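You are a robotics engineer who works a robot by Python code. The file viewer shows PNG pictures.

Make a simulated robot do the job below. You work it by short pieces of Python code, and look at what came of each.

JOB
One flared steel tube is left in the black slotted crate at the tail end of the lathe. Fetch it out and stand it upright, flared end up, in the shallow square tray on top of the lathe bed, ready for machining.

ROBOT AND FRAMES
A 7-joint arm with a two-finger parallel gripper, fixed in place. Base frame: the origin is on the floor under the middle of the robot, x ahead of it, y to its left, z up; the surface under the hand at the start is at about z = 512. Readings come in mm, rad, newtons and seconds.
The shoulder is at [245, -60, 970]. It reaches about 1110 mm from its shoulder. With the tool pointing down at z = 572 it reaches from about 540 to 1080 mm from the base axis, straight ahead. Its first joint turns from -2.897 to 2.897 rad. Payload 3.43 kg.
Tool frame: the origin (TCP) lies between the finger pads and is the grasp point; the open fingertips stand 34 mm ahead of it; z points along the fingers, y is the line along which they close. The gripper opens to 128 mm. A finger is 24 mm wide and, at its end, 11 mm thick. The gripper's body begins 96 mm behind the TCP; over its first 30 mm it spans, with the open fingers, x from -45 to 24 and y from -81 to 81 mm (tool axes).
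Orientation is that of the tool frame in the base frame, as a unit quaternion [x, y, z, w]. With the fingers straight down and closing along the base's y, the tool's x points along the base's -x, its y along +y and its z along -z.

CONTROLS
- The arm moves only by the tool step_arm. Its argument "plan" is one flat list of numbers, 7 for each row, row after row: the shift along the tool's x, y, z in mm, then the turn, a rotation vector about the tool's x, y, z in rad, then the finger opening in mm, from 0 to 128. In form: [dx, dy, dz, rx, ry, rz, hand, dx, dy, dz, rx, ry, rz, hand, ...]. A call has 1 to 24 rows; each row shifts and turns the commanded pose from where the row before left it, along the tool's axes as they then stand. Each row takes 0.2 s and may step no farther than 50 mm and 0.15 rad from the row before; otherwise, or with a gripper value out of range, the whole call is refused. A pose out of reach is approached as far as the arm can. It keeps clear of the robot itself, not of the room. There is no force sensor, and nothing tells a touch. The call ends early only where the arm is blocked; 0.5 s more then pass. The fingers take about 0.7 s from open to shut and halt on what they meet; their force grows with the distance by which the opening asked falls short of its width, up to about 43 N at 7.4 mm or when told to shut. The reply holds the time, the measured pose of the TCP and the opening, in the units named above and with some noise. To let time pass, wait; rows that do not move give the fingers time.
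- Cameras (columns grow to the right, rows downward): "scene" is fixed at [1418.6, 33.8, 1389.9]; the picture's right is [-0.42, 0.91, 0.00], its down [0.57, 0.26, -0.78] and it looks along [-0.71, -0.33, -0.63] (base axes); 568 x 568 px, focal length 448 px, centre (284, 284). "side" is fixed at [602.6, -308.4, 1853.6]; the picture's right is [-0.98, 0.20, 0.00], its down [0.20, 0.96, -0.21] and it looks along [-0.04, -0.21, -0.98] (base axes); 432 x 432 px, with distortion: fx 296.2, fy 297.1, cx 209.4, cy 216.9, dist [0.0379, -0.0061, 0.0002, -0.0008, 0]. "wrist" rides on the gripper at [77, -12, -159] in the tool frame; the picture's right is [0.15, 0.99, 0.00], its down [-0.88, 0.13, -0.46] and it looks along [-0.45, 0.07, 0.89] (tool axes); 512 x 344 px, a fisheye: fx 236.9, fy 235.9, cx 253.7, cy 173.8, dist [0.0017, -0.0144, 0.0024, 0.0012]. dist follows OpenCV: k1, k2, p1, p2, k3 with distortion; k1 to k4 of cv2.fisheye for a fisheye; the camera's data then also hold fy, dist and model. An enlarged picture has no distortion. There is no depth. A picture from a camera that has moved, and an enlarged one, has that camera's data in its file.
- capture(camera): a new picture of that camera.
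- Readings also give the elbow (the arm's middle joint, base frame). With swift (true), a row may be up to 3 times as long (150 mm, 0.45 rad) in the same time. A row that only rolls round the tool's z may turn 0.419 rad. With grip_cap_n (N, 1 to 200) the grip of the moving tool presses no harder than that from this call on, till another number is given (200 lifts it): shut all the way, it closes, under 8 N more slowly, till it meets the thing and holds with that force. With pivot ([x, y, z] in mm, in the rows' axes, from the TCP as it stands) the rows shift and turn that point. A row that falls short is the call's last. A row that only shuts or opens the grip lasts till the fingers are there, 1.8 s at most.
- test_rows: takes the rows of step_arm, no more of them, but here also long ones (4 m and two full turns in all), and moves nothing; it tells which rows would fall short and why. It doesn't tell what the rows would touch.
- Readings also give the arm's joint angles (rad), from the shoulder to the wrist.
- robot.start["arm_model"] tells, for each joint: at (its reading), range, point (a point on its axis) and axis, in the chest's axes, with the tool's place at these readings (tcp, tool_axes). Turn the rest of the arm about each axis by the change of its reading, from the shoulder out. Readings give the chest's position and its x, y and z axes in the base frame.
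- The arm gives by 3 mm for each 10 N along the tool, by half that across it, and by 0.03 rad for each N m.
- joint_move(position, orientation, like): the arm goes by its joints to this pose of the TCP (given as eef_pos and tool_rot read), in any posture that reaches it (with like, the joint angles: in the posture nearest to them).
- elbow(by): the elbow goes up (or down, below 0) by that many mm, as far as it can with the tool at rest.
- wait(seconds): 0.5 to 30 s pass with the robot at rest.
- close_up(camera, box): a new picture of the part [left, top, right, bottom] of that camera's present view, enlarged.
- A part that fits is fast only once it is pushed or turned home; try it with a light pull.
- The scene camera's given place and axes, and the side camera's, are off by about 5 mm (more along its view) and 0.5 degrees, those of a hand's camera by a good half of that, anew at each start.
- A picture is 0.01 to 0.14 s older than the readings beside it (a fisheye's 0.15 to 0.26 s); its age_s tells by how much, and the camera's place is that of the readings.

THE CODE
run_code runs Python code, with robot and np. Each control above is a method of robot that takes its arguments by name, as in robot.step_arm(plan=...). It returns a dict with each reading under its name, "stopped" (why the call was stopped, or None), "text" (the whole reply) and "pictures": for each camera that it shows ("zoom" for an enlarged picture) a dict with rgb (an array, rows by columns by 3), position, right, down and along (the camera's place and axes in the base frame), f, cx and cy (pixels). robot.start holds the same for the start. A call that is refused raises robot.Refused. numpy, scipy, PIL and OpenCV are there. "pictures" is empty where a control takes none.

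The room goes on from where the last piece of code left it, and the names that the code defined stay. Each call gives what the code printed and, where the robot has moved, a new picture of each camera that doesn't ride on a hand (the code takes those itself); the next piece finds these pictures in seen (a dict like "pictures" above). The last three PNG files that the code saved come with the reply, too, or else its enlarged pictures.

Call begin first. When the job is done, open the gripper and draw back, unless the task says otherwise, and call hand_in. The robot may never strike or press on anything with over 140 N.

Request:
begin()

```text
The code runs in /workdir/runs/start0.
time_s: 0.0
eef_pos: [289.7, -512.4, 1108.6]
tool_rot: [0.0, 1.0, -0.001, -0.002]
grip_width: 128.2
joint angles: [1.309, 0.026, -0.218, 1.798, -0.068, 1.316, -1.463]
elbow: [251.2, -113.7, 1424.1]
chest position: [258.0, 0.0, 965.7]
chest axes: [[0.9999, 0.0, -0.0136], [0.0, 1.0, 0.0], [0.0136, 0.0, 0.9999]]
at 0 s; pictures: scene, side
```

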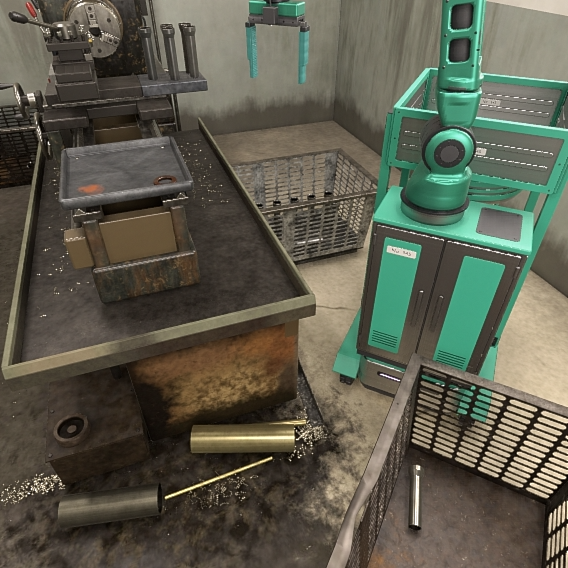

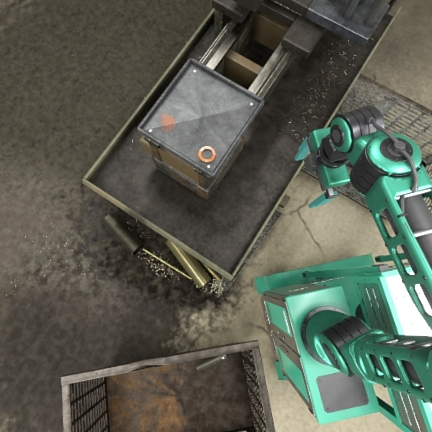

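```python
print(robot.start.keys())
print(robot.start['arm_model'])
print(robot.start['text'])
for k,v in robot.start['pictures'].items():
    print(k,{a:b for a,b in v.items() if a!='rgb'})
from PIL import Image
def sv(r,name,key=None):
    p=r['pictures']; key=key or list(p.keys())[0]
    Image.fromarray(p[key]['rgb']).save(name); return p[key]
z1=sv(robot.close_up(camera='scene',box=[350,425,490,565]),'z1.png')
z2=sv(robot.close_up(camera='side',box=[160,320,270,430]),'z2.png')
z3=sv(robot.close_up(camera='scene',box=[40,90,210,260]),'z3.png')
print({a:b for a,b in z1.items() if a!='rgb'},z1['rgb'].shape)
```

```text
dict_keys(['stopped', 'text', 'time_s', 'eef_pos', 'tool_rot', 'grip_width', 'joint angles', 'elbow', 'chest position', 'chest axes', 'pictures', 'arm_model'])
{'at': [1.3097, 0.02601, -0.21852, 1.79734, -0.06824, 1.31668, -1.46241], 'range': [[-2.86234, 2.86234], [-1.46608, 2.05949], [-2.56563, 2.56563], [0.03491, 2.56563], [-1.46608, 1.46608], [-2.00713, 2.00713], [-3.00197, 3.00197]], 'point': [[-11.2, -60.0, -146.5], [-13.2, -60.0, 3.5], [-14.2, -63.4, 140.2], [-14.6, -112.8, 458.1], [-0.7, -430.7, 419.1], [8.9, -513.7, 397.7], [10.6, -513.8, 327.8]], 'axis': [[0.0136, 0.0, -0.9999], [0.966, 0.2581, 0.0132], [-0.0069, -0.0251, 0.9997], [0.9991, 0.0427, 0.008], [-0.0029, 0.2488, -0.9685], [0.9938, 0.1085, 0.0249], [0.0252, -0.001, -0.9997]], 'slides': [False, False, False, False, False, False, False], 'tcp': [15.2, -514.0, 146.8], 'tool_axes': [[-0.9997, -0.0003, -0.0252], [-0.0003, 1.0, -0.001], [0.0252, -0.001, -0.9997]]}
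time_s: 0.0
eef_pos: [289.7, -512.4, 1108.6]
tool_rot: [0.0, 1.0, -0.001, -0.002]
grip_width: 128.2
joint angles: [1.309, 0.026, -0.218, 1.798, -0.068, 1.316, -1.463]
elbow: [251.2, -113.7, 1424.1]
chest position: [258.0, 0.0, 965.7]
chest axes: [[0.9999, 0.0, -0.0136], [0.0, 1.0, 0.0], [0.0136, 0.0, 0.9999]]
scene {'position': array([1418.6,   33.8, 1389.9]), 'right': array([-0.4216,  0.9068,  0.    ]), 'down': array([ 0.5688,  0.2644, -0.7788]), 'along': array([-0.7062, -0.3283, -0.6273]), 'f': 448.5, 'cx': 284.0, 'cy': 284.0, 'age_s': 0.046}
wrist {'position': array([ 213.4, -526.9, 1268.5]), 'right': array([-0.1482,  0.989 , -0.0012]), 'down': array([0.8815, 0.1327, 0.4529]), 'along': array([ 0.4481,  0.066 , -0.8915]), 'f': 236.9, 'cx': 253.7, 'cy': 173.8, 'fy': 235.9, 'dist': array([ 0.0017, -0.0144,  0.0024,  0.0012]), 'model': 'fisheye', 'age_s': 0.236}
side {'position': array([ 602.6, -308.4, 1853.6]), 'right': array([-0.979 ,  0.2038,  0.    ]), 'down': array([ 0.1991,  0.9563, -0.2142]), 'along': array([-0.0437, -0.2097, -0.9768]), 'f': 296.2, 'cx': 209.4, 'cy': 216.9, 'fy': 297.1, 'dist': array([ 0.0379, -0.0061,  0.0002, -0.0008,  0.    ]), 'model': 'radial', 'age_s': 0.051}
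{'position': array([1418.6,   33.8, 1389.9]), 'right': array([-0.4216,  0.9068,  0.    ]), 'down': array([ 0.5688,  0.2644, -0.7788]), 'along': array([-0.7062, -0.3283, -0.6273]), 'f': 1819.5, 'cx': -267.8, 'cy': -572.1, 'age_s': 0.046} (568, 568, 3)
at 0 s; pictures: z1.png, z2.png, z3.png
```

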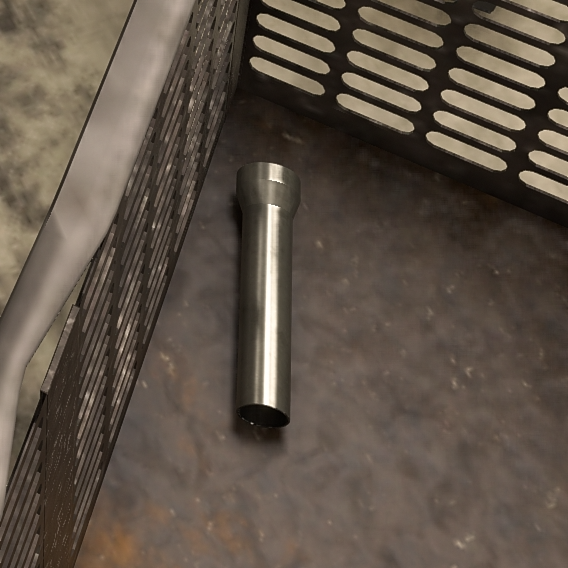

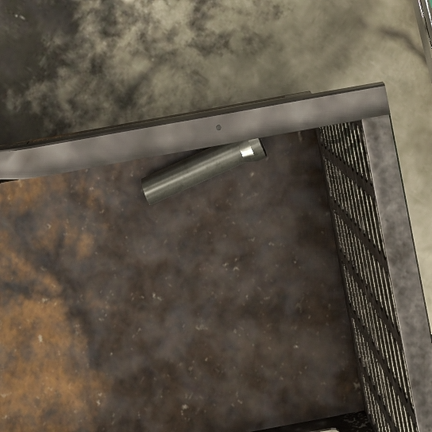

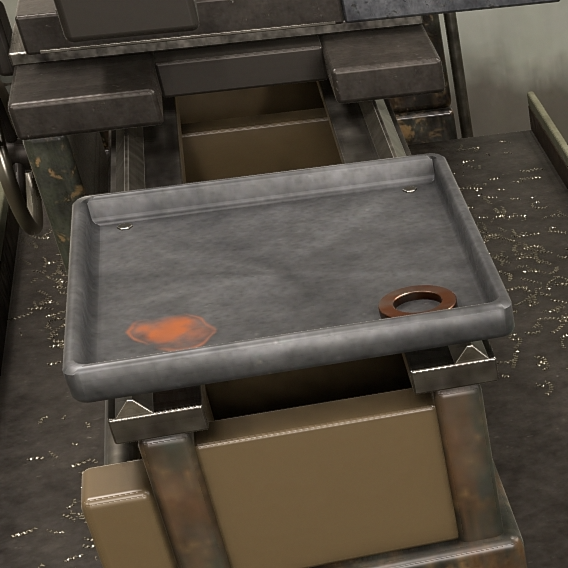

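```python
import cv2
from scipy.spatial.transform import Rotation as Rot
np.set_printoptions(precision=1,suppress=True)
def ray(c,u,v):
    fx=c['f'];fy=c.get('fy',fx)
    if c.get('model')=='fisheye':
        K=np.array([[fx,0,c['cx']],[0,fy,c['cy']],[0,0,1.]])
        x,y=cv2.fisheye.undistortPoints(np.array([[[u,v]]],float),K,np.array(c['dist'],float))[0,0]
    elif c.get('model')=='radial':
        K=np.array([[fx,0,c['cx']],[0,fy,c['cy']],[0,0,1.]])
        x,y=cv2.undistortPoints(np.array([[[u,v]]],float),K,np.array(c['dist'],float))[0,0]
    else:
        x=(u-c['cx'])/fx;y=(v-c['cy'])/fy
    d=x*np.array(c['right'])+y*np.array(c['down'])+np.array(c['along'])
    return np.array(c['position'],float),d/np.linalg.norm(d)
def proj(c,P):
    P=np.atleast_2d(np.array(P,float))-c['position']
    X=np.stack([P@c['right'],P@c['down'],P@c['along']],1)
    fx=c['f'];fy=c.get('fy',fx)
    K=np.array([[fx,0,c['cx']],[0,fy,c['cy']],[0,0,1.]])
    if c.get('model')=='fisheye':
        r=np.hypot(X[:,0],X[:,1]);th=np.arctan2(r,X[:,2]);k=c['dist']
        td=th*(1+k[0]*th**2+k[1]*th**4+k[2]*th**6+k[3]*th**8)
        return np.stack([fx*td*X[:,0]/r+c['cx'],fy*td*X[:,1]/r+c['cy']],1)
    d=np.array(c['dist'],float) if c.get('model')=='radial' else np.zeros(5)
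    return cv2.projectPoints(X,np.zeros(3),np.zeros(3),K,d)[0][:,0]
def tri(*obs):
    A=np.zeros((3,3));b=np.zeros(3);rs=[]
    for c,u,v in obs:
        o,d=ray(c,u,v);M=np.eye(3)-np.outer(d,d);A+=M;b+=M@o;rs.append((o,M))
    P=np.linalg.solve(A,b)
    return P,[round(float(np.linalg.norm(M@(P-o))),1) for o,M in rs]
def onz(c,u,v,z):
    o,d=ray(c,u,v);return o+d*(z-o[2])/d[2]
S=robot.start['pictures']['scene'];D=robot.start['pictures']['side']
print('plain',tri((z1,264,416),(z2,146,191)))
print('flare',tri((z1,268,176),(z2,263,147)))
print('crate corner',tri((S,416,354),(D,258,341)))
z4=sv(robot.close_up(camera='side',box=[125,50,275,200]),'z4.png')
z5=sv(robot.close_up(camera='side',box=[50,222,290,432]),'z5.png')
z6=sv(robot.close_up(camera='scene',box=[318,318,568,568]),'z6.png')
```

```text
plain (array([761.2, 131.5,  60.4]), [4.2, 4.2])
flare (array([588.3, 100.9,  71.8]), [1.1, 1.1])
crate corner (array([435.1,   0.3, 393.3]), [7.2, 7.2])
at 0 s; pictures: z4.png, z5.png, z6.png
```

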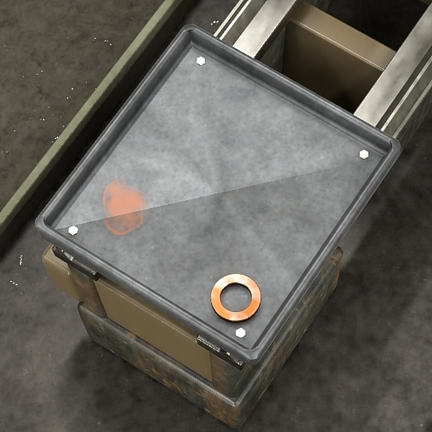

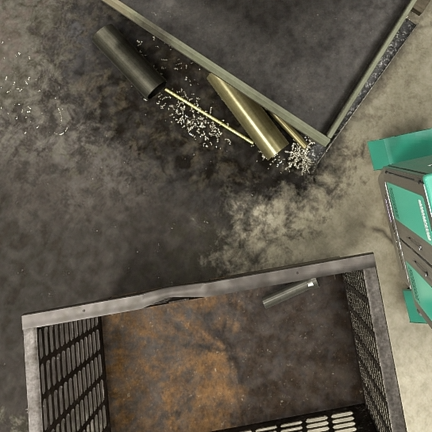

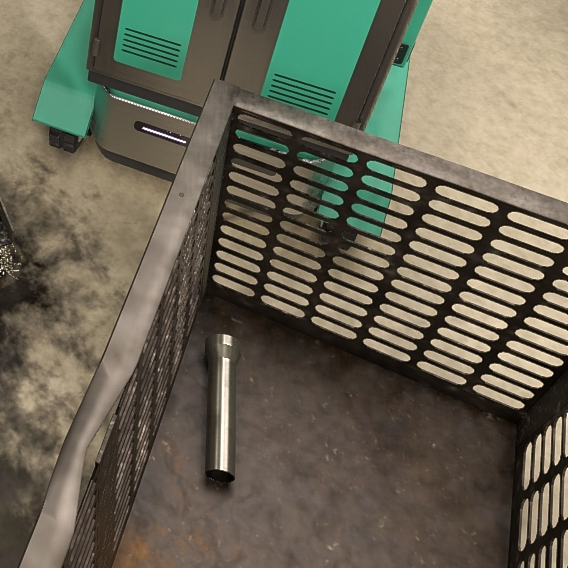

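```python
print('crate outer corner',tri((z6,217,81),(z5,373,254)))
print('crate inner corner',tri((z6,233,104),(z5,364,270)))
print('rivet',tri((z6,181.5,195),(z2,218.5,127.5)))
print('floor corner',tri((z1,237,92),(z2,313,128)))
for nm,a,b in [('bolt far left',(125,226),(201,61)),('bolt far right',(409,189),(364,154)),('ring',(418,299),(235.5,297.5)),('spot',(172,331),(124,207)),
   ('c FL',(77,199),(190,25)),('c FR',(441,156),(401,145)),('c NR',(511,306),(254,362)),('c NL',(66,368),(36,224))]:
    print(nm,tri((z3,*a),(z4,*b)))
for z in (400,450,500):
  print(z,[onz(z5,u,v,z) for u,v in [(373,254),(22,314),(40,327),(364,270),(397,431),(415,431),(30,431)]])
```

```text
crate outer corner (array([437.4,  -4. , 395.2]), [4.3, 4.3])
crate inner corner (array([469.7,  25.2, 398.1]), [2.0, 2.0])
rivet (array([635.8,  -1.5, 399.4]), [3.0, 3.0])
floor corner (array([517.9,  77.5,  66.8]), [16.0, 16.0])
bolt far left (array([  490.1, -1107.9,   827.5]), [6.3, 6.3])
bolt far right (array([ 304.2, -926. ,  825.1]), [5.7, 5.7])
ring (array([ 515.7, -754.9,  836.3]), [4.8, 4.8])
spot (array([ 632.7, -914.3,  827.3]), [4.8, 4.8])
c FL (array([  496.5, -1150.9,   848.1]), [5.3, 5.3])
c FR (array([ 258.6, -917.9,  843.4]), [5.7, 5.7])
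c NR (array([ 512.1, -662.5,  846.9]), [3.7, 3.7])
c NL (array([ 746.7, -899.7,  852.3]), [3.9, 3.9])
400 [array([439.2,  -9.3, 400. ]), array([1324.8,  -51. ,  400. ]), array([1284.3,  -12.5,  400. ]), array([470.4,  22.9, 400. ]), array([477.2, 386.4, 400. ]), array([435.3, 395.2, 400. ]), array([1332. ,  208.5,  400. ])]
450 [array([444.8, -19.6, 450. ]), array([1300. ,  -59.8,  450. ]), array([1260.8,  -22.6,  450. ]), array([474.9,  11.5, 450. ]), array([481.6, 362.5, 450. ]), array([441.1, 371. , 450. ]), array([1306.9,  190.7,  450. ])]
500 [array([450.4, -29.9, 500. ]), array([1275.1,  -68.7,  500. ]), array([1237.4,  -32.8,  500. ]), array([479.5,   0.1, 500. ]), array([485.9, 338.6, 500. ]), array([446.8, 346.8, 500. ]), array([1281.8,  172.9,  500. ])]
at 0 s; pictures: none, as the robot has not moved
```

```python
AM=robot.start['arm_model']
CP=np.array(robot.start['chest position']);CA=np.array(robot.start['chest axes']).T
def fk(q):
    R=np.eye(3);t=np.zeros(3);pts=[]
    for i in range(7):
        p=np.array(AM['point'][i]);a=np.array(AM['axis'][i]);a=a/np.linalg.norm(a)
        pts.append(R@p+t)
        Ri=Rot.from_rotvec(a*(q[i]-AM['at'][i])).as_matrix()
        t=R@(p-Ri@p)+t;R=R@Ri
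    tcp=R@np.array(AM['tcp'])+t
    Rt=R@np.array(AM['tool_axes']).T
    return CA@tcp+CP,CA@Rt,np.array([CA@p+CP for p in pts])
print(fk(robot.start['joint angles']))
r=robot.capture(camera='wrist');w0=sv(r,'w0.png');print(r['text'])
z7=sv(robot.close_up(camera='scene',box=[220,0,340,120]),'z7.png')
z8=sv(robot.close_up(camera='side',box=[280,90,432,242]),'z8.png')
```

```text
(array([ 275.7, -513.9, 1112. ]), array([[-1., -0.,  0.],
       [-0.,  1., -0.],
       [-0., -0., -1.]]), array([[ 244.8,  -60. ,  819.4],
       [ 244.8,  -60. ,  969.4],
       [ 245.7,  -63.4, 1106.1],
       [ 249.7, -112.8, 1424. ],
       [ 263.4, -430.6, 1384.6],
       [ 272.8, -513.6, 1363. ],
       [ 273.6, -513.7, 1293.1]]))
taken
at 0 s; pictures: w0.png, z7.png, z8.png
```

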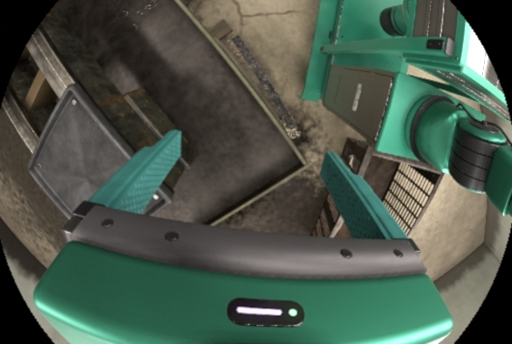

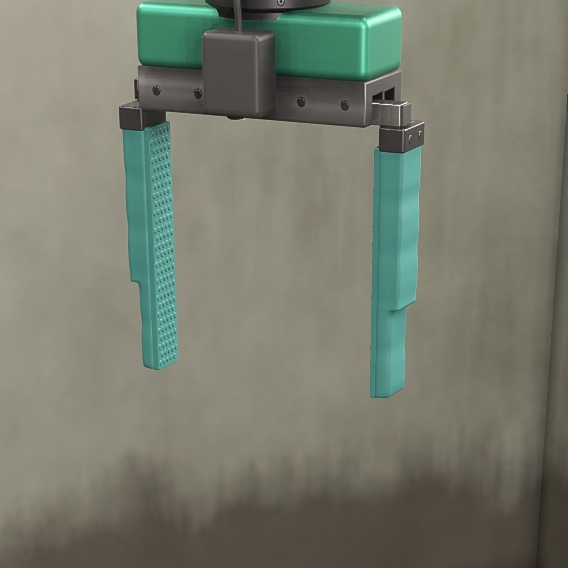

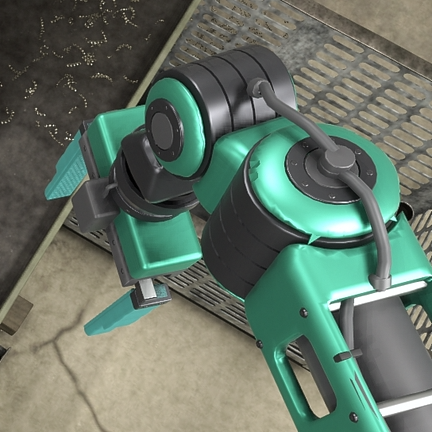

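```python
def pose(r): return np.array(r['eef_pos'],float),Rot.from_quat(r['tool_rot']).as_matrix()
p,R=pose(robot.start)
for s in (-1,1):
    P=p+R@np.array([0,s*69.5,34]);print(proj(z7,P),proj(z8,P),proj(w0,P))
print(tri((z7,161,366),(z8,50,192)),tri((z7,388,394),(z8,87,330)))
print(p+R@np.array([0,-69.5,34]),p+R@np.array([0,69.5,34]))
r=robot.wait(seconds=0.5);print(r['text'])
```

```text
[[156.8 352.1]] [[ 57.5 199.6]] [[180.2 142.6]]
[[383.4 381.1]] [[ 96.7 334.7]] [[330.9 163.5]]
(array([ 289.2, -587.4, 1067.6]), [6.8, 6.8]) (array([ 292.7, -444.9, 1068.5]), [5.8, 5.8])
[ 289.6 -582.  1074.7] [ 289.6 -443.  1074.5]
time_s: 0.5
eef_pos: [290.9, -512.4, 1109.2]
tool_rot: [0.0, 1.0, -0.001, -0.003]
grip_width: 128.2
joint angles: [1.307, 0.023, -0.218, 1.799, -0.059, 1.318, -1.468]
elbow: [249.4, -112.8, 1423.7]
chest position: [258.0, 0.0, 965.7]
chest axes: [[0.9999, 0.0, -0.0136], [0.0, 1.0, 0.0], [0.0136, 0.0, 0.9999]]
at 1 s; pictures: scene, side
```

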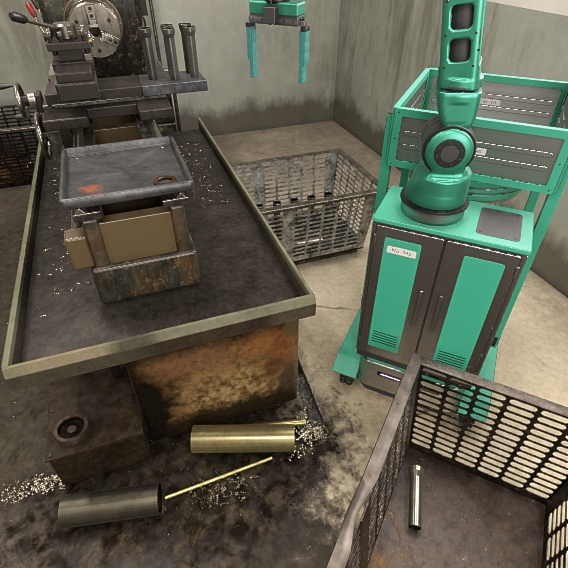

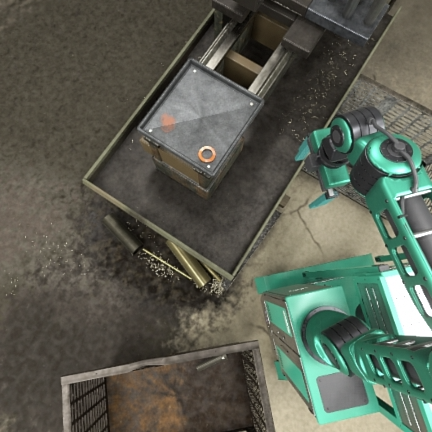

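```python
state={'r':r,'hand':128}
def cur(): return pose(state['r'])
def rows_to(p0,R0,p1,R1,hand,step=30,ang=0.1,ease=True):
    rv=Rot.from_matrix(R0.T@R1).as_rotvec()
    d=np.linalg.norm(p1-p0);a=np.linalg.norm(rv)
    n=max(1,int(np.ceil(max(d/step,a/ang))))
    if ease and n>=3:
        w=np.ones(n+2);w[0]=w[-1]=0.35;w[1]=w[-2]=0.75
    else: w=np.ones(n)
    s=np.cumsum(w)/w.sum()
    rows=[];pp,RR=p0,R0
    for t in s:
        pn=p0+(p1-p0)*t;Rn=R0@Rot.from_rotvec(rv*t).as_matrix()
        rows.append(list(RR.T@(pn-pp))+list(Rot.from_matrix(RR.T@Rn).as_rotvec())+[hand])
        pp,RR=pn,Rn
    return rows
def run(rows,**kw):
    for i in range(0,len(rows),24):
        r=robot.step_arm(plan=[float(x) for row in rows[i:i+24] for x in row],**kw)
        state['r']=r
        if r['stopped']:
            print('STOPPED',r['text']);return r
    return r
def show():
    r=state['r'];p,R=cur()
    print('t',r['time_s'],'p',p,'grip',r['grip_width'],'q',r['joint angles'],'elbow',r['elbow'])
    print(' x',np.round(R[:,0],3).tolist(),'y',np.round(R[:,1],3).tolist(),'z',np.round(R[:,2],3).tolist())
def go(p1,R1=None,hand=None,step=30,ang=0.1,**kw):
    p0,R0=cur()
    if R1 is None:R1=R0
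    if hand is not None: state['hand']=hand
    r=run(rows_to(p0,R0,np.array(p1,float),R1,state['hand'],step,ang),**kw)
    show();return r
def test(way,hand=None):
    p0,R0=cur();rows=[]
    for p1,R1 in way:
        p1=np.array(p1,float)
        rows.append(list(R0.T@(p1-p0))+list(Rot.from_matrix(R0.T@R1).as_rotvec())+[state['hand']])
        p0,R0=p1,R1
    r=robot.test_rows(plan=[float(x) for row in rows for x in row]);print(r['text']);return r
def Rdown(yaw): # yaw of heading (the -x tool direction), degrees
    return Rot.from_euler('z',yaw,degrees=True).as_matrix()@np.diag([-1.,1,-1])
def wrist(name):
    robot.wait(seconds=0.5)
    return sv(robot.capture(camera='wrist'),name)
test([((480,-840,1080),Rdown(-30))])
go((480,-840,1080),Rdown(-30))
w1=wrist('w1.png')
u,v=proj(w1,[503,-908,826])[0];print(u,v)
w1z=sv(robot.close_up(camera='wrist',box=[110,0,370,240]),'w1z.png')
```

```text
would fall short: row 1 (row 1: the arm is stretched; short by 33.0 mm and 0.052 rad; no clear posture reaches the last pose from here; it does with the tool turned by [-0.262, -0.454, 0.0] rad about the base axes)
t 4.0 p [ 464.4 -813.7 1081.6] grip 128.2 q [1.312, 0.988, 0.014, 0.3, 0.016, 1.852, -0.841] elbow [350.5, -450.3, 1184.1]
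 x [-0.889, 0.459, -0.001] y [0.459, 0.889, 0.002] z [0.002, 0.001, -1.0]
211.8863230670135 142.30629930930297
at 4 s; pictures: scene, side, w1.png, w1z.png
```

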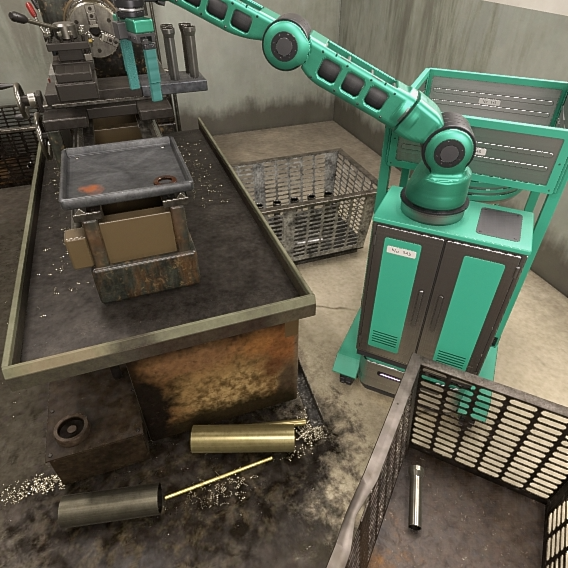

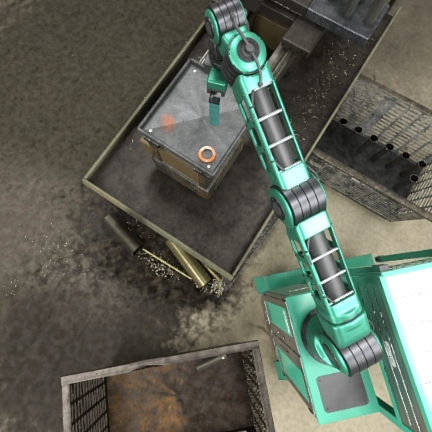

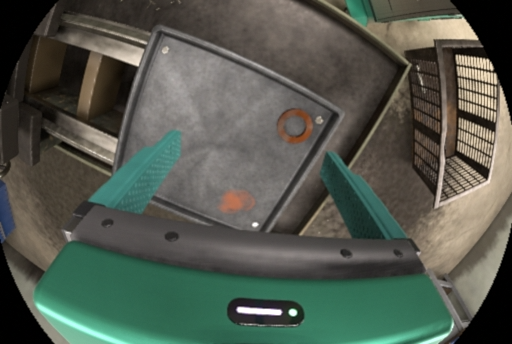

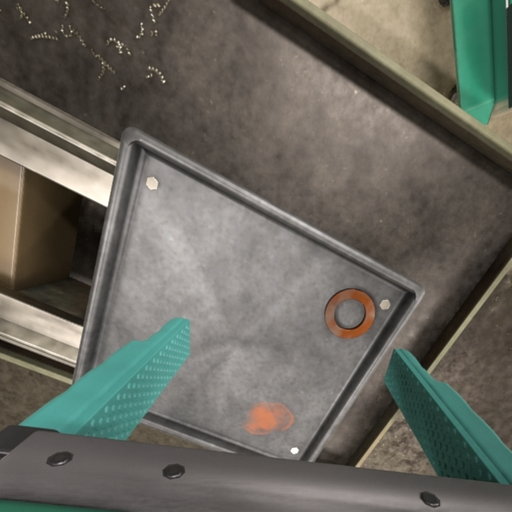

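```python
print({a:b for a,b in w1z.items() if a!='rgb'})
print('bolt FR',tri((z3,409,189),(z4,364,154),(w1z,152.5,183.5)),tri((z3,409,189),(w1z,152.5,183.5)),tri((z4,364,154),(w1z,152.5,183.5)))
print('bolt NR',tri((z4,240.5,332.5),(w1z,385,304)))
print('bolt NL',tri((z4,73,230),(w1z,294.5,450.5)))
print('ring',tri((z3,418,299),(z4,235.5,297.5),(w1z,350,313)))
print('spot',tri((z3,172,331),(z4,124,207),(w1z,268,418)))
t=test([((480,-560,1080),Rdown(-30)),((700,-250,900),Rdown(-10)),((700,130,700),Rdown(10))])
```

```text
{'position': array([ 390.1, -788.3, 1239.9]), 'right': array([0.3, 0.9, 0. ]), 'down': array([ 0.8, -0.3,  0.5]), 'along': array([ 0.4, -0.1, -0.9]), 'f': 320.7, 'cx': 292.1, 'cy': 380.1, 'age_s': 0.227}
bolt FR (array([ 308.3, -922.4,  827.9]), [5.9, 6.4, 2.9]) (array([ 308.9, -919.1,  826.5]), [3.1, 3.1]) (array([ 316.7, -911. ,  859.3]), [0.3, 0.3])
bolt NR (array([ 521.4, -709.5,  841.1]), [0.5, 0.5])
bolt NL (array([ 705. , -891.9,  839.4]), [1.0, 1.0])
ring (array([ 517.4, -753.4,  838.2]), [5.1, 4.8, 1.3])
spot (array([ 635.3, -911. ,  831.1]), [5.7, 4.9, 2.4])
every row is in reach
at 4 s; pictures: scene, side
```

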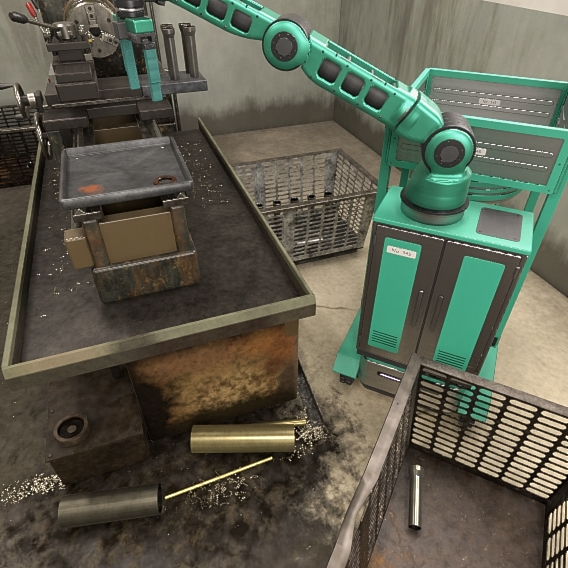

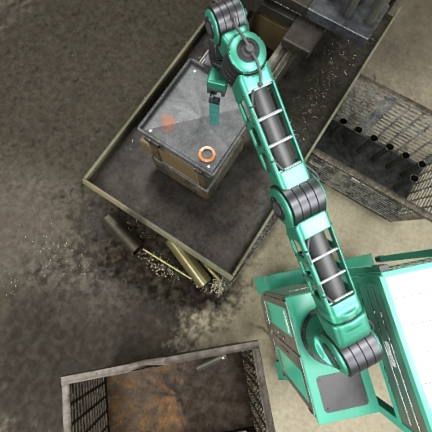

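```python
def Rpitch(yaw,pitch): # pitch: degrees the fingers are swung forward from straight down
    return Rot.from_euler('z',yaw,degrees=True).as_matrix()@Rot.from_euler('y',-pitch,degrees=True).as_matrix()@np.diag([-1.,1,-1])
way=[((460,-770,1060),Rpitch(-60,30)),((480,-830,980),Rpitch(-70,60))]
t=test(way)
if 'every row is in reach' in t['text']:
    go(*way[0]); w2=wrist('w2.png'); w2z=sv(robot.close_up(camera='wrist',box=[110,0,370,240]),'w2z.png')
    go(*way[1]); w3=wrist('w3.png'); w3z=sv(robot.close_up(camera='wrist',box=[110,0,370,240]),'w3z.png')
```

```text
every row is in reach
t 7.5 p [ 458.9 -768.8 1059.5] grip 128.2 q [1.7, 0.445, 0.52, 1.487, 0.119, 0.737, -0.333] elbow [235.5, -290.3, 1367.7]
 x [-0.432, 0.749, -0.502] y [0.866, 0.499, -0.0] z [0.251, -0.435, -0.865]
t 10.0 p [ 480.1 -831.   980.3] grip 128.2 q [1.674, 0.545, 0.499, 1.798, 0.11, -0.202, -0.192] elbow [234.4, -324.8, 1340.5]
 x [-0.17, 0.472, -0.865] y [0.942, 0.337, -0.001] z [0.291, -0.815, -0.502]
at 11 s; pictures: scene, side, w2z.png, w3.png, w3z.png
```

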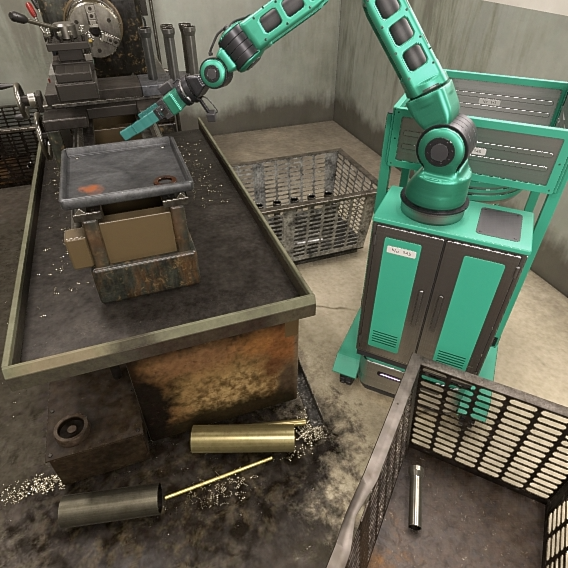

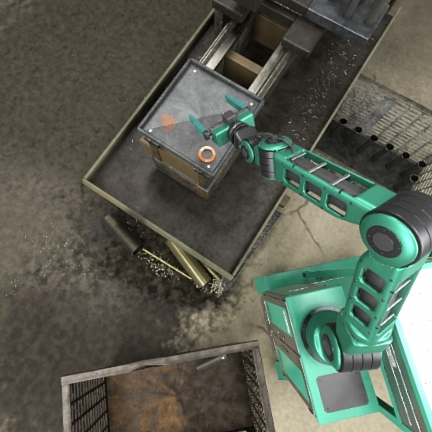

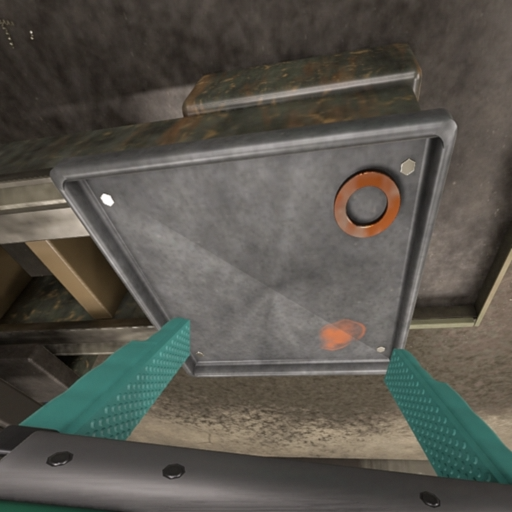

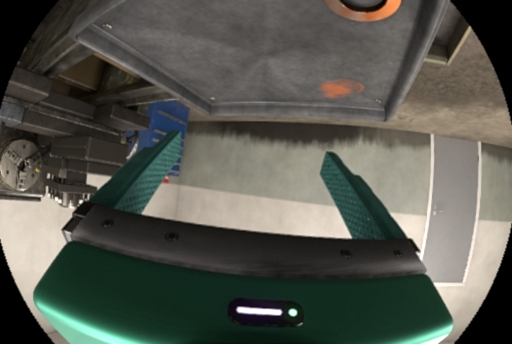

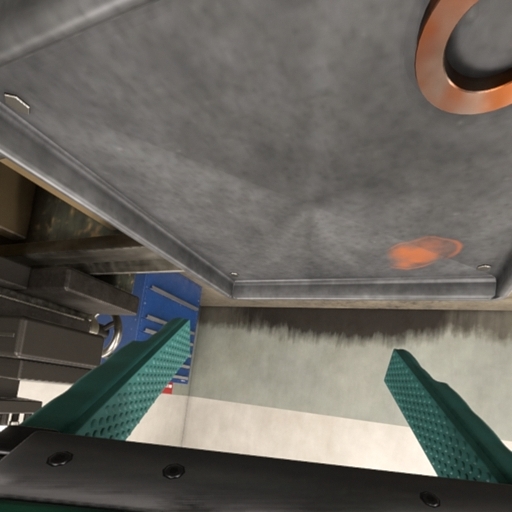

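```python
print('bolt FR',tri((w1z,152.5,183.5),(w2z,107.5,199.5),(w3z,17,101.5)))
print('bolt NR',tri((w1z,385,304),(w2z,408,166.5)))
print('bolt NL',tri((w1z,294.5,450.5),(w2z,381,349),(w3z,484,267)))
print('bolt FL',tri((w2z,199.5,353.5),(w3z,234,274)), tri((w2z,199.5,353.5),(w3z,234,274),(z4,201,61),(z3,125,226)))
print('ring',tri((w1z,350,313),(w2z,367,204)))
print('spot',tri((w1z,268,418),(w2z,342,334),(w3z,424,252)))
way=[((480,-640,1040),Rpitch(-55,30)),((680,-350,950),Rpitch(-25,10)),((720,140,640),Rpitch(10,0))]
t=test(way)
if 'every row is in reach' in t['text']:
    for w in way: go(*w,step=40)
    w4=wrist('w4.png'); w4z=sv(robot.close_up(camera='wrist',box=[160,0,340,180]),'w4z.png')
```

```text
bolt FR (array([ 311.8, -919.5,  834.2]), [0.4, 0.6, 0.3])
bolt NR (array([ 523.4, -707.8,  833.6]), [0.1, 0.1])
bolt NL (array([ 708.5, -892.5,  833.4]), [0.3, 0.5, 0.7])
bolt FL (array([  493.9, -1101.6,   836. ]), [0.1, 0.1]) (array([  493.5, -1103.5,   833.2]), [1.6, 2.1, 5.3, 8.4])
ring (array([ 519.6, -752.8,  835.7]), [0.0, 0.0])
spot (array([ 639.9, -909.9,  831.3]), [2.1, 0.8, 1.4])
every row is in reach
t 12.5 p [ 478.2 -638.8 1041.3] grip 128.2 q [1.717, 0.192, 0.487, 1.876, -0.084, 0.581, -0.232] elbow [243.7, -183.2, 1411.7]
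 x [-0.494, 0.709, -0.503] y [0.821, 0.571, -0.001] z [0.287, -0.413, -0.864]
t 16.0 p [ 680.8 -347.   949.5] grip 128.2 q [1.285, 0.222, 0.794, 2.039, 0.185, 0.754, -0.223] elbow [309.5, -174.3, 1408.5]
 x [-0.894, 0.413, -0.171] y [0.42, 0.908, 0.001] z [0.156, -0.071, -0.985]
t 20.6 p [718.4 140.5 643.3] grip 128.2 q [0.148, 0.953, 0.864, 2.072, 0.7, 0.241, 0.059] elbow [631.6, -88.1, 1210.0]
 x [-0.984, -0.177, -0.002] y [-0.177, 0.984, -0.0] z [0.002, 0.0, -1.0]
at 21 s; pictures: scene, side, w4.png, w4z.png
```

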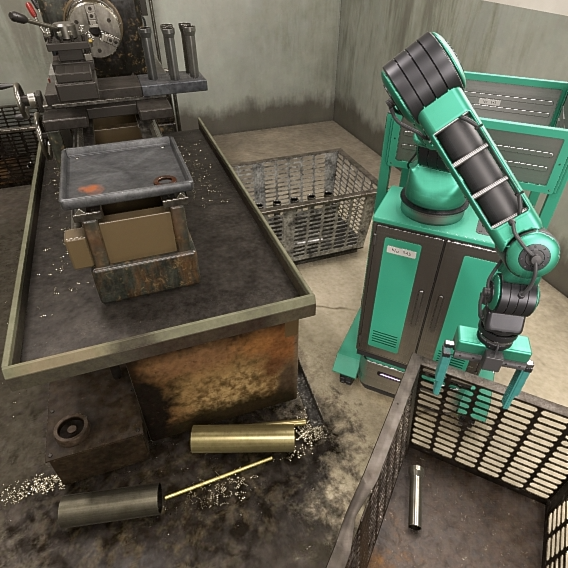

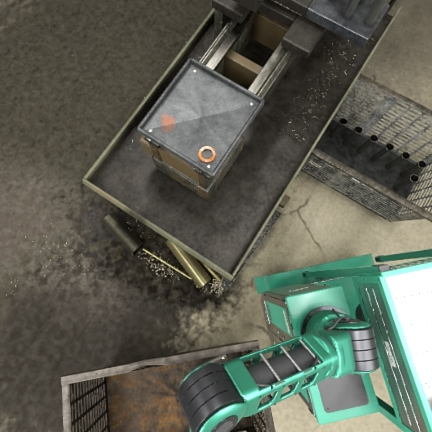

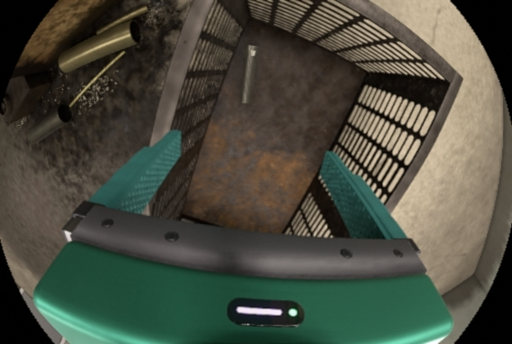

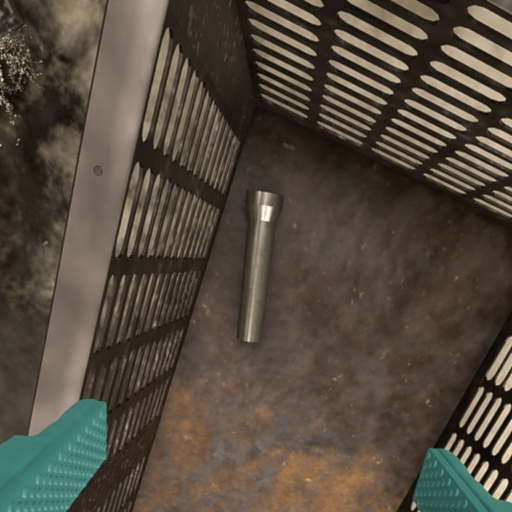

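```python
print('plain',tri((z1,264,416),(w4z,249,341)))
print('flare',tri((z1,268,176),(w4z,265,192)))
print('rivet',tri((z6,181.5,195),(z2,218.5,127.5),(w4z,98,171)))
print('rim inner',[onz(w4z,u,v,400) for u,v in [(168,0),(130,180),(82,398)]])
print('rim outer',[onz(w4z,u,v,400) for u,v in [(103,0),(70,200),(30,430)]])
print('floor edge',[onz(w4z,u,v,50) for u,v in [(256,104),(215,240),(135,510),(511,228),(400,510)]])
way=[((700,200,480),Rpitch(10,0))]
t=test(way)
if 'every row is in reach' in t['text']:
    for w in way: go(*w,step=30)
    w5=wrist('w5.png'); w5z=sv(robot.close_up(camera='wrist',box=[120,0,300,180]),'w5z.png')
```

```text
plain (array([772.3, 133.8,  85.9]), [0.3, 0.3])
flare (array([599.4,  99.2,  88.6]), [0.2, 0.2])
rivet (array([639.3,  -1.7, 403.1]), [3.4, 4.4, 4.0])
rim inner [array([545.,  22., 400.]), array([641.5,  19. , 400. ]), array([801.7,  12.4, 400. ])]
rim outer [array([557.3, -14.4, 400. ]), array([666. , -17.5, 400. ]), array([842.8, -24.2, 400. ])]
floor edge [array([515.2,  59.8,  50. ]), array([669.8,  53.1,  50. ]), array([1104.1,   36.7,   50. ]), array([532.4, 416.4,  50. ]), array([961.2, 460.8,  50. ])]
every row is in reach
t 23.1 p [700.8 199.2 479. ] grip 128.2 q [-0.042, 1.292, 0.744, 1.892, 0.712, 0.023, 0.077] elbow [688.6, -13.9, 1069.2]
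 x [-0.984, -0.177, -0.002] y [-0.177, 0.984, -0.0] z [0.002, 0.0, -1.0]
at 24 s; pictures: scene, side, w5.png, w5z.png
```

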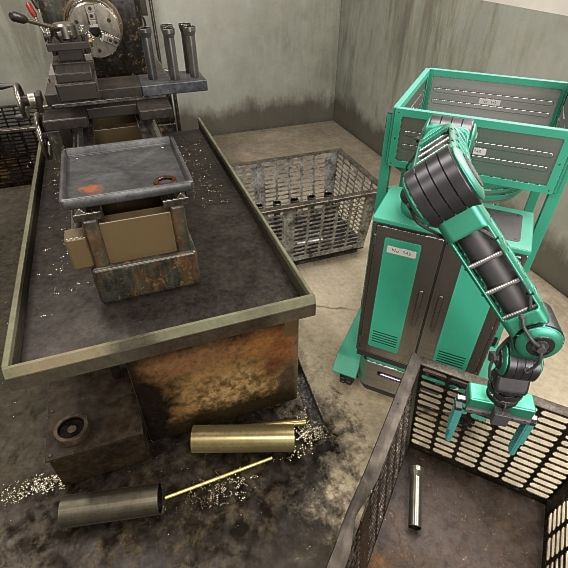

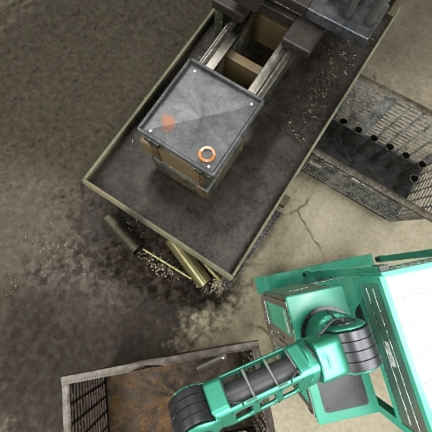

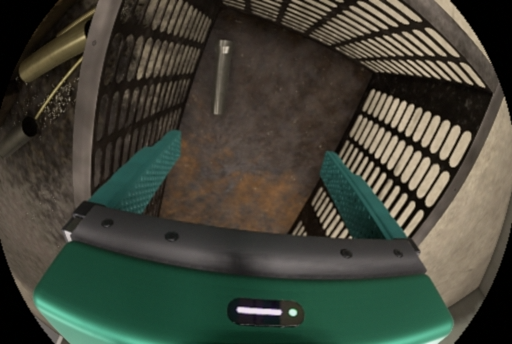

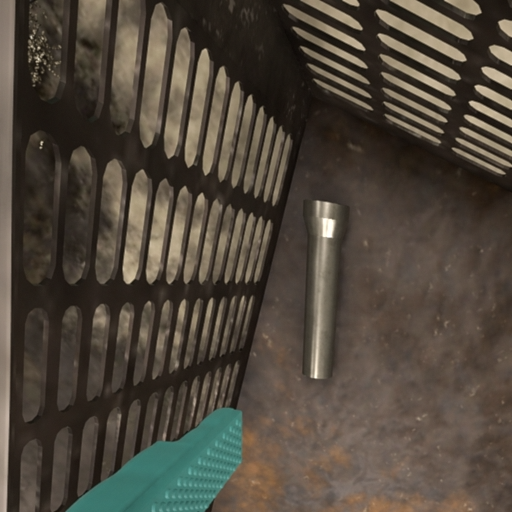

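```python
print('plain',tri((z1,264,416),(w4z,249,341),(w5z,317.5,377)))
print('flare',tri((z1,268,176),(w4z,265,192),(w5z,326.5,203)))
print('floor corner',tri((z1,237,92),(w4z,256,103),(w5z,312,92)))
r=robot.elbow(by=60);state['r']=r;show();print(r['text'])
print(fk(r['joint angles']))
```

```text
plain (array([771.6, 133.4,  84.5]), [0.2, 1.2, 1.4])
flare (array([599. ,  98.7,  88.6]), [0.4, 0.9, 1.3])
floor corner (array([514.7,  59.5,  54.9]), [3.9, 0.5, 4.4])
t 24.9 p [701.9 200.  478.9] grip 128.2 q [-0.316, 1.134, 0.309, 1.915, 0.286, 0.091, 0.241] elbow [651.7, 83.9, 1127.9]
 x [-0.984, -0.177, -0.002] y [-0.177, 0.984, -0.002] z [0.002, -0.002, -1.0]
time_s: 24.9
eef_pos: [701.9, 200.0, 478.9]
tool_rot: [-0.089, 0.996, -0.001, 0.001]
grip_width: 128.2
joint angles: [-0.316, 1.134, 0.309, 1.915, 0.286, 0.091, 0.241]
elbow: [651.7, 83.9, 1127.9]
chest position: [258.2, 0.1, 965.6]
chest axes: [[0.9999, 0.0, -0.0138], [0.0, 1.0, 0.0], [0.0138, 0.0, 0.9999]]
(array([693.6, 199.8, 490.5]), array([[-1. , -0.2,  0. ],
       [-0.2,  1. ,  0. ],
       [-0. , -0. , -1. ]]), array([[ 244.8,  -60. ,  819.4],
       [ 244.8,  -60. ,  969.4],
       [ 362.6,  -21.5, 1027.3],
       [ 649.3,   85.5, 1126.5],
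       [ 680.8,  196.1,  827.2],
       [ 689.3,  199.4,  741.5],
       [ 690.6,  199.5,  671.5]]))
at 25 s; pictures: scene, side
```

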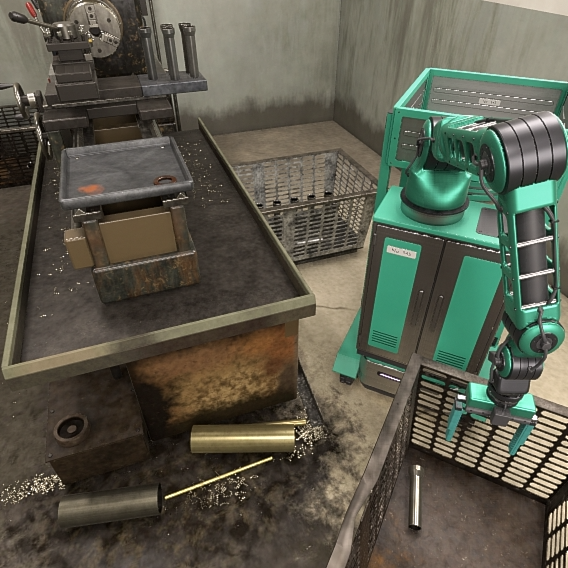

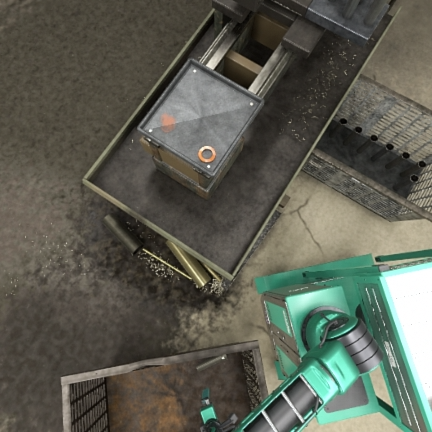

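```python
from scipy.optimize import least_squares
RNG=np.array(AM['range'])
def ik(p,R,q0,q3=None):
    def f(q):
        pp,RR,_=fk(q)
        e=list((pp-p)/100)+list(Rot.from_matrix(RR.T@R).as_rotvec()*3)
        e.append(0.3*(q[2]-q3) if q3 is not None else 0)
        return e
    s=least_squares(f,np.clip(q0,RNG[:,0]+1e-3,RNG[:,1]-1e-3),bounds=(RNG[:,0],RNG[:,1]))
    return s.x,s.cost
def Rgrasp(yaw,pitch,lean): # lean: body toward +y (left), about the tube's axis
    return Rot.from_euler('z',yaw,degrees=True).as_matrix()@Rot.from_euler('x',-lean,degrees=True).as_matrix()@Rot.from_euler('y',-pitch,degrees=True).as_matrix()@np.diag([-1.,1,-1])
q0=np.array(state['r']['joint angles'])
for q3 in (0.3,0,-0.3):
    q,c=ik(np.array([680,118,88.]),Rgrasp(11,10,14),q0,q3);print(np.round(q,2).tolist(),round(c,4));print(fk(q)[2][3:])
q,c=ik(np.array([700,200,480.]),Rpitch(10,0),q0,-0.2);print(np.round(q,2).tolist(),c)
r=robot.joint_move(position=[700,200,480],orientation=Rot.from_matrix(Rpitch(10,0)).as_quat().tolist(),like=q.tolist());state['r']=r;show()
way=[((720,220,300),Rpitch(10,0))]
t=test(way)
if 'every row is in reach' in t['text']:
    for w in way: go(*w,step=25)
    w6=wrist('w6.png'); w6z=sv(robot.close_up(camera='wrist',box=[100,0,280,180]),'w6z.png')
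```

```text
[-0.42, 2.06, 0.26, 1.04, 0.49, -0.13, 0.08] 0.0001
[[591.4 105.  720.1]
 [617.7 188.8 411.8]
 [625.7 168.3 328.4]
 [640.8 154.2 261.6]]
[-0.6, 2.04, -0.0, 1.07, 0.29, -0.03, 0.38] 0.0
[[565.9 157.8 726.6]
 [609.4 187.3 410.3]
 [625.7 168.4 327.8]
 [640.9 154.4 261. ]]
[-0.78, 2.06, -0.27, 1.08, 0.06, 0.01, 0.69] 0.0
[[524.9 202.5 720.2]
 [606.6 184.9 410.7]
 [625.7 168.3 328.2]
 [640.9 154.3 261.4]]
[-0.66, 1.14, -0.2, 1.88, -0.18, 0.13, 0.42] 4.509566996676781e-29
t 26.4 p [698.9 200.1 480.5] grip 128.2 q [-0.648, 1.114, -0.169, 1.916, -0.147, 0.103, 0.412] elbow [591.2, 192.2, 1136.8]
 x [-0.985, -0.175, -0.0] y [-0.175, 0.985, 0.002] z [-0.0, 0.002, -1.0]
every row is in reach
t 28.9 p [719.7 219.1 299.5] grip 128.2 q [-0.621, 1.515, -0.126, 1.517, -0.12, 0.099, 0.45] elbow [620.8, 200.3, 952.9]
 x [-0.984, -0.177, -0.0] y [-0.177, 0.984, 0.0] z [0.0, 0.0, -1.0]
at 29 s; pictures: scene, side, w6.png, w6z.png
```

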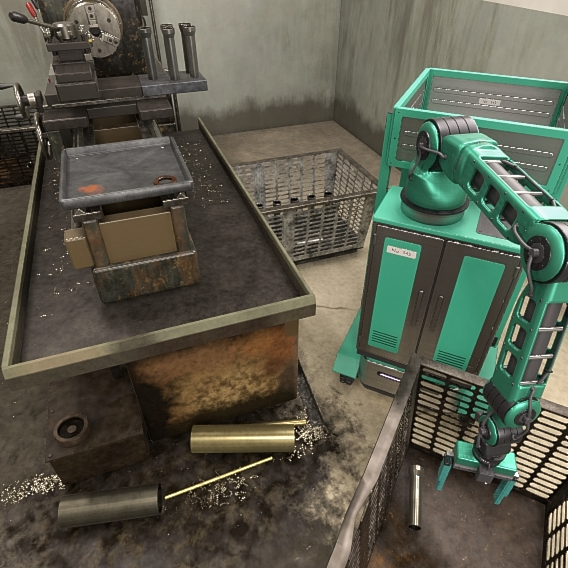

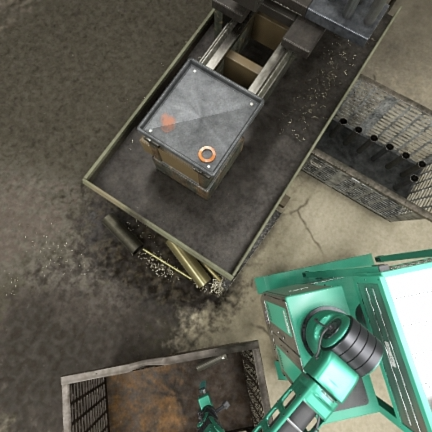

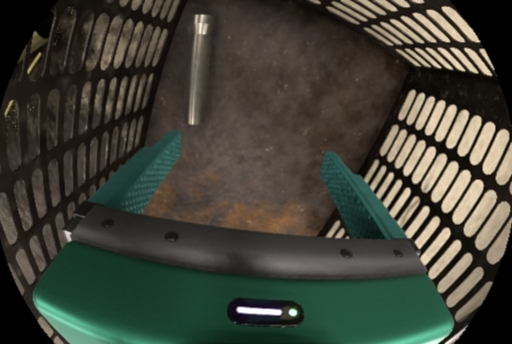

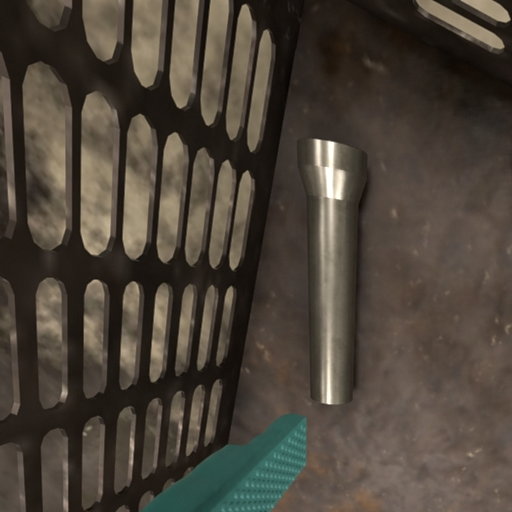

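```python
A=tri((w4z,249,340),(w5z,318,375.5),(w6z,331.5,400.5));B=tri((w4z,265,193),(w5z,326.5,204),(w6z,332,147));print(A,B)
A2=tri((z1,264,416),(w4z,249,340),(w5z,318,375.5),(w6z,331.5,400.5));B2=tri((z1,268,179),(w4z,265,193),(w5z,326.5,204),(w6z,332,147));print(A2,B2)
def dline(c,u,v,P,Q):
    o,d=ray(c,u,v);a=(Q-P)/np.linalg.norm(Q-P);n=np.cross(d,a);n/=np.linalg.norm(n);return round(float(n@(o-P)),1)
print([dline(w6z,u,v,A[0],B[0]) for u,v in [(311,399),(352,402),(307.5,210),(359,210),(297,143),(367,155)]])
print(np.linalg.norm(A[0]-B[0]))
for z in (60,65,70):
  print(z,[onz(w6z,u,v,z) for u,v in [(304,0),(262,220),(228,440)]],[onz(w5z,u,v,z) for u,v in [(311,95),(275,245),(238,405)]],[onz(w4z,u,v,z) for u,v in [(215,240),(135,510)]])
way=[((690,170,230),Rgrasp(11,5,12))]
t=test(way)
if 'every row is in reach' in t['text']:
    for w in way: go(*w,step=15,ang=0.05,hand=70)
    w7=wrist('w7.png'); w7z=sv(robot.close_up(camera='wrist',box=[130,0,330,200]),'w7z.png')
    z9=sv(robot.close_up(camera='scene',box=[350,370,548,568]),'z9.png')
```

```text
(array([770.8, 133. ,  80.5]), [1.5, 1.3, 0.3]) (array([599.8,  99.4,  92.4]), [1.0, 1.1, 0.9])
(array([770.4, 133.3,  82.1]), [0.6, 1.4, 1.4, 0.4]) (array([599.5,  98.8,  86.3]), [1.0, 1.2, 1.4, 1.1])
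[-17.2, 17.3, -15.9, 19.3, -21.4, 23.7]
174.68320479855757
60 [array([526.5,  59. ,  60. ]), array([656.3,  49.7,  60. ]), array([846.5,  43.3,  60. ])] [array([515.9,  56.2,  60. ]), array([652.7,  50.3,  60. ]), array([843.5,  43.8,  60. ])] [array([669.4,  54. ,  60. ]), array([1098. ,   37.7,   60. ])]
65 [array([528. ,  60.7,  65. ]), array([656.1,  51.6,  65. ]), array([844. ,  45.2,  65. ])] [array([516.9,  57.2,  65. ]), array([652.5,  51.4,  65. ]), array([841.7,  44.9,  65. ])] [array([669.3,  54.4,  65. ]), array([1094.9,   38.3,   65. ])]
70 [array([529.5,  62.4,  70. ]), array([656. ,  53.4,  70. ]), array([841.5,  47.1,  70. ])] [array([517.8,  58.3,  70. ]), array([652.3,  52.5,  70. ]), array([839.8,  46. ,  70. ])] [array([669.1,  54.8,  70. ]), array([1091.9,   38.8,   70. ])]
every row is in reach
t 31.4 p [691.9 169.6 229.3] grip 70.1 q [-0.745, 1.674, -0.157, 1.473, 0.072, 0.026, 0.569] elbow [577.2, 242.4, 880.3]
 x [-0.977, -0.2, -0.08] y [-0.18, 0.962, -0.205] z [0.118, -0.186, -0.975]
at 32 s; pictures: scene, side, w7.png, w7z.png, z9.png
```

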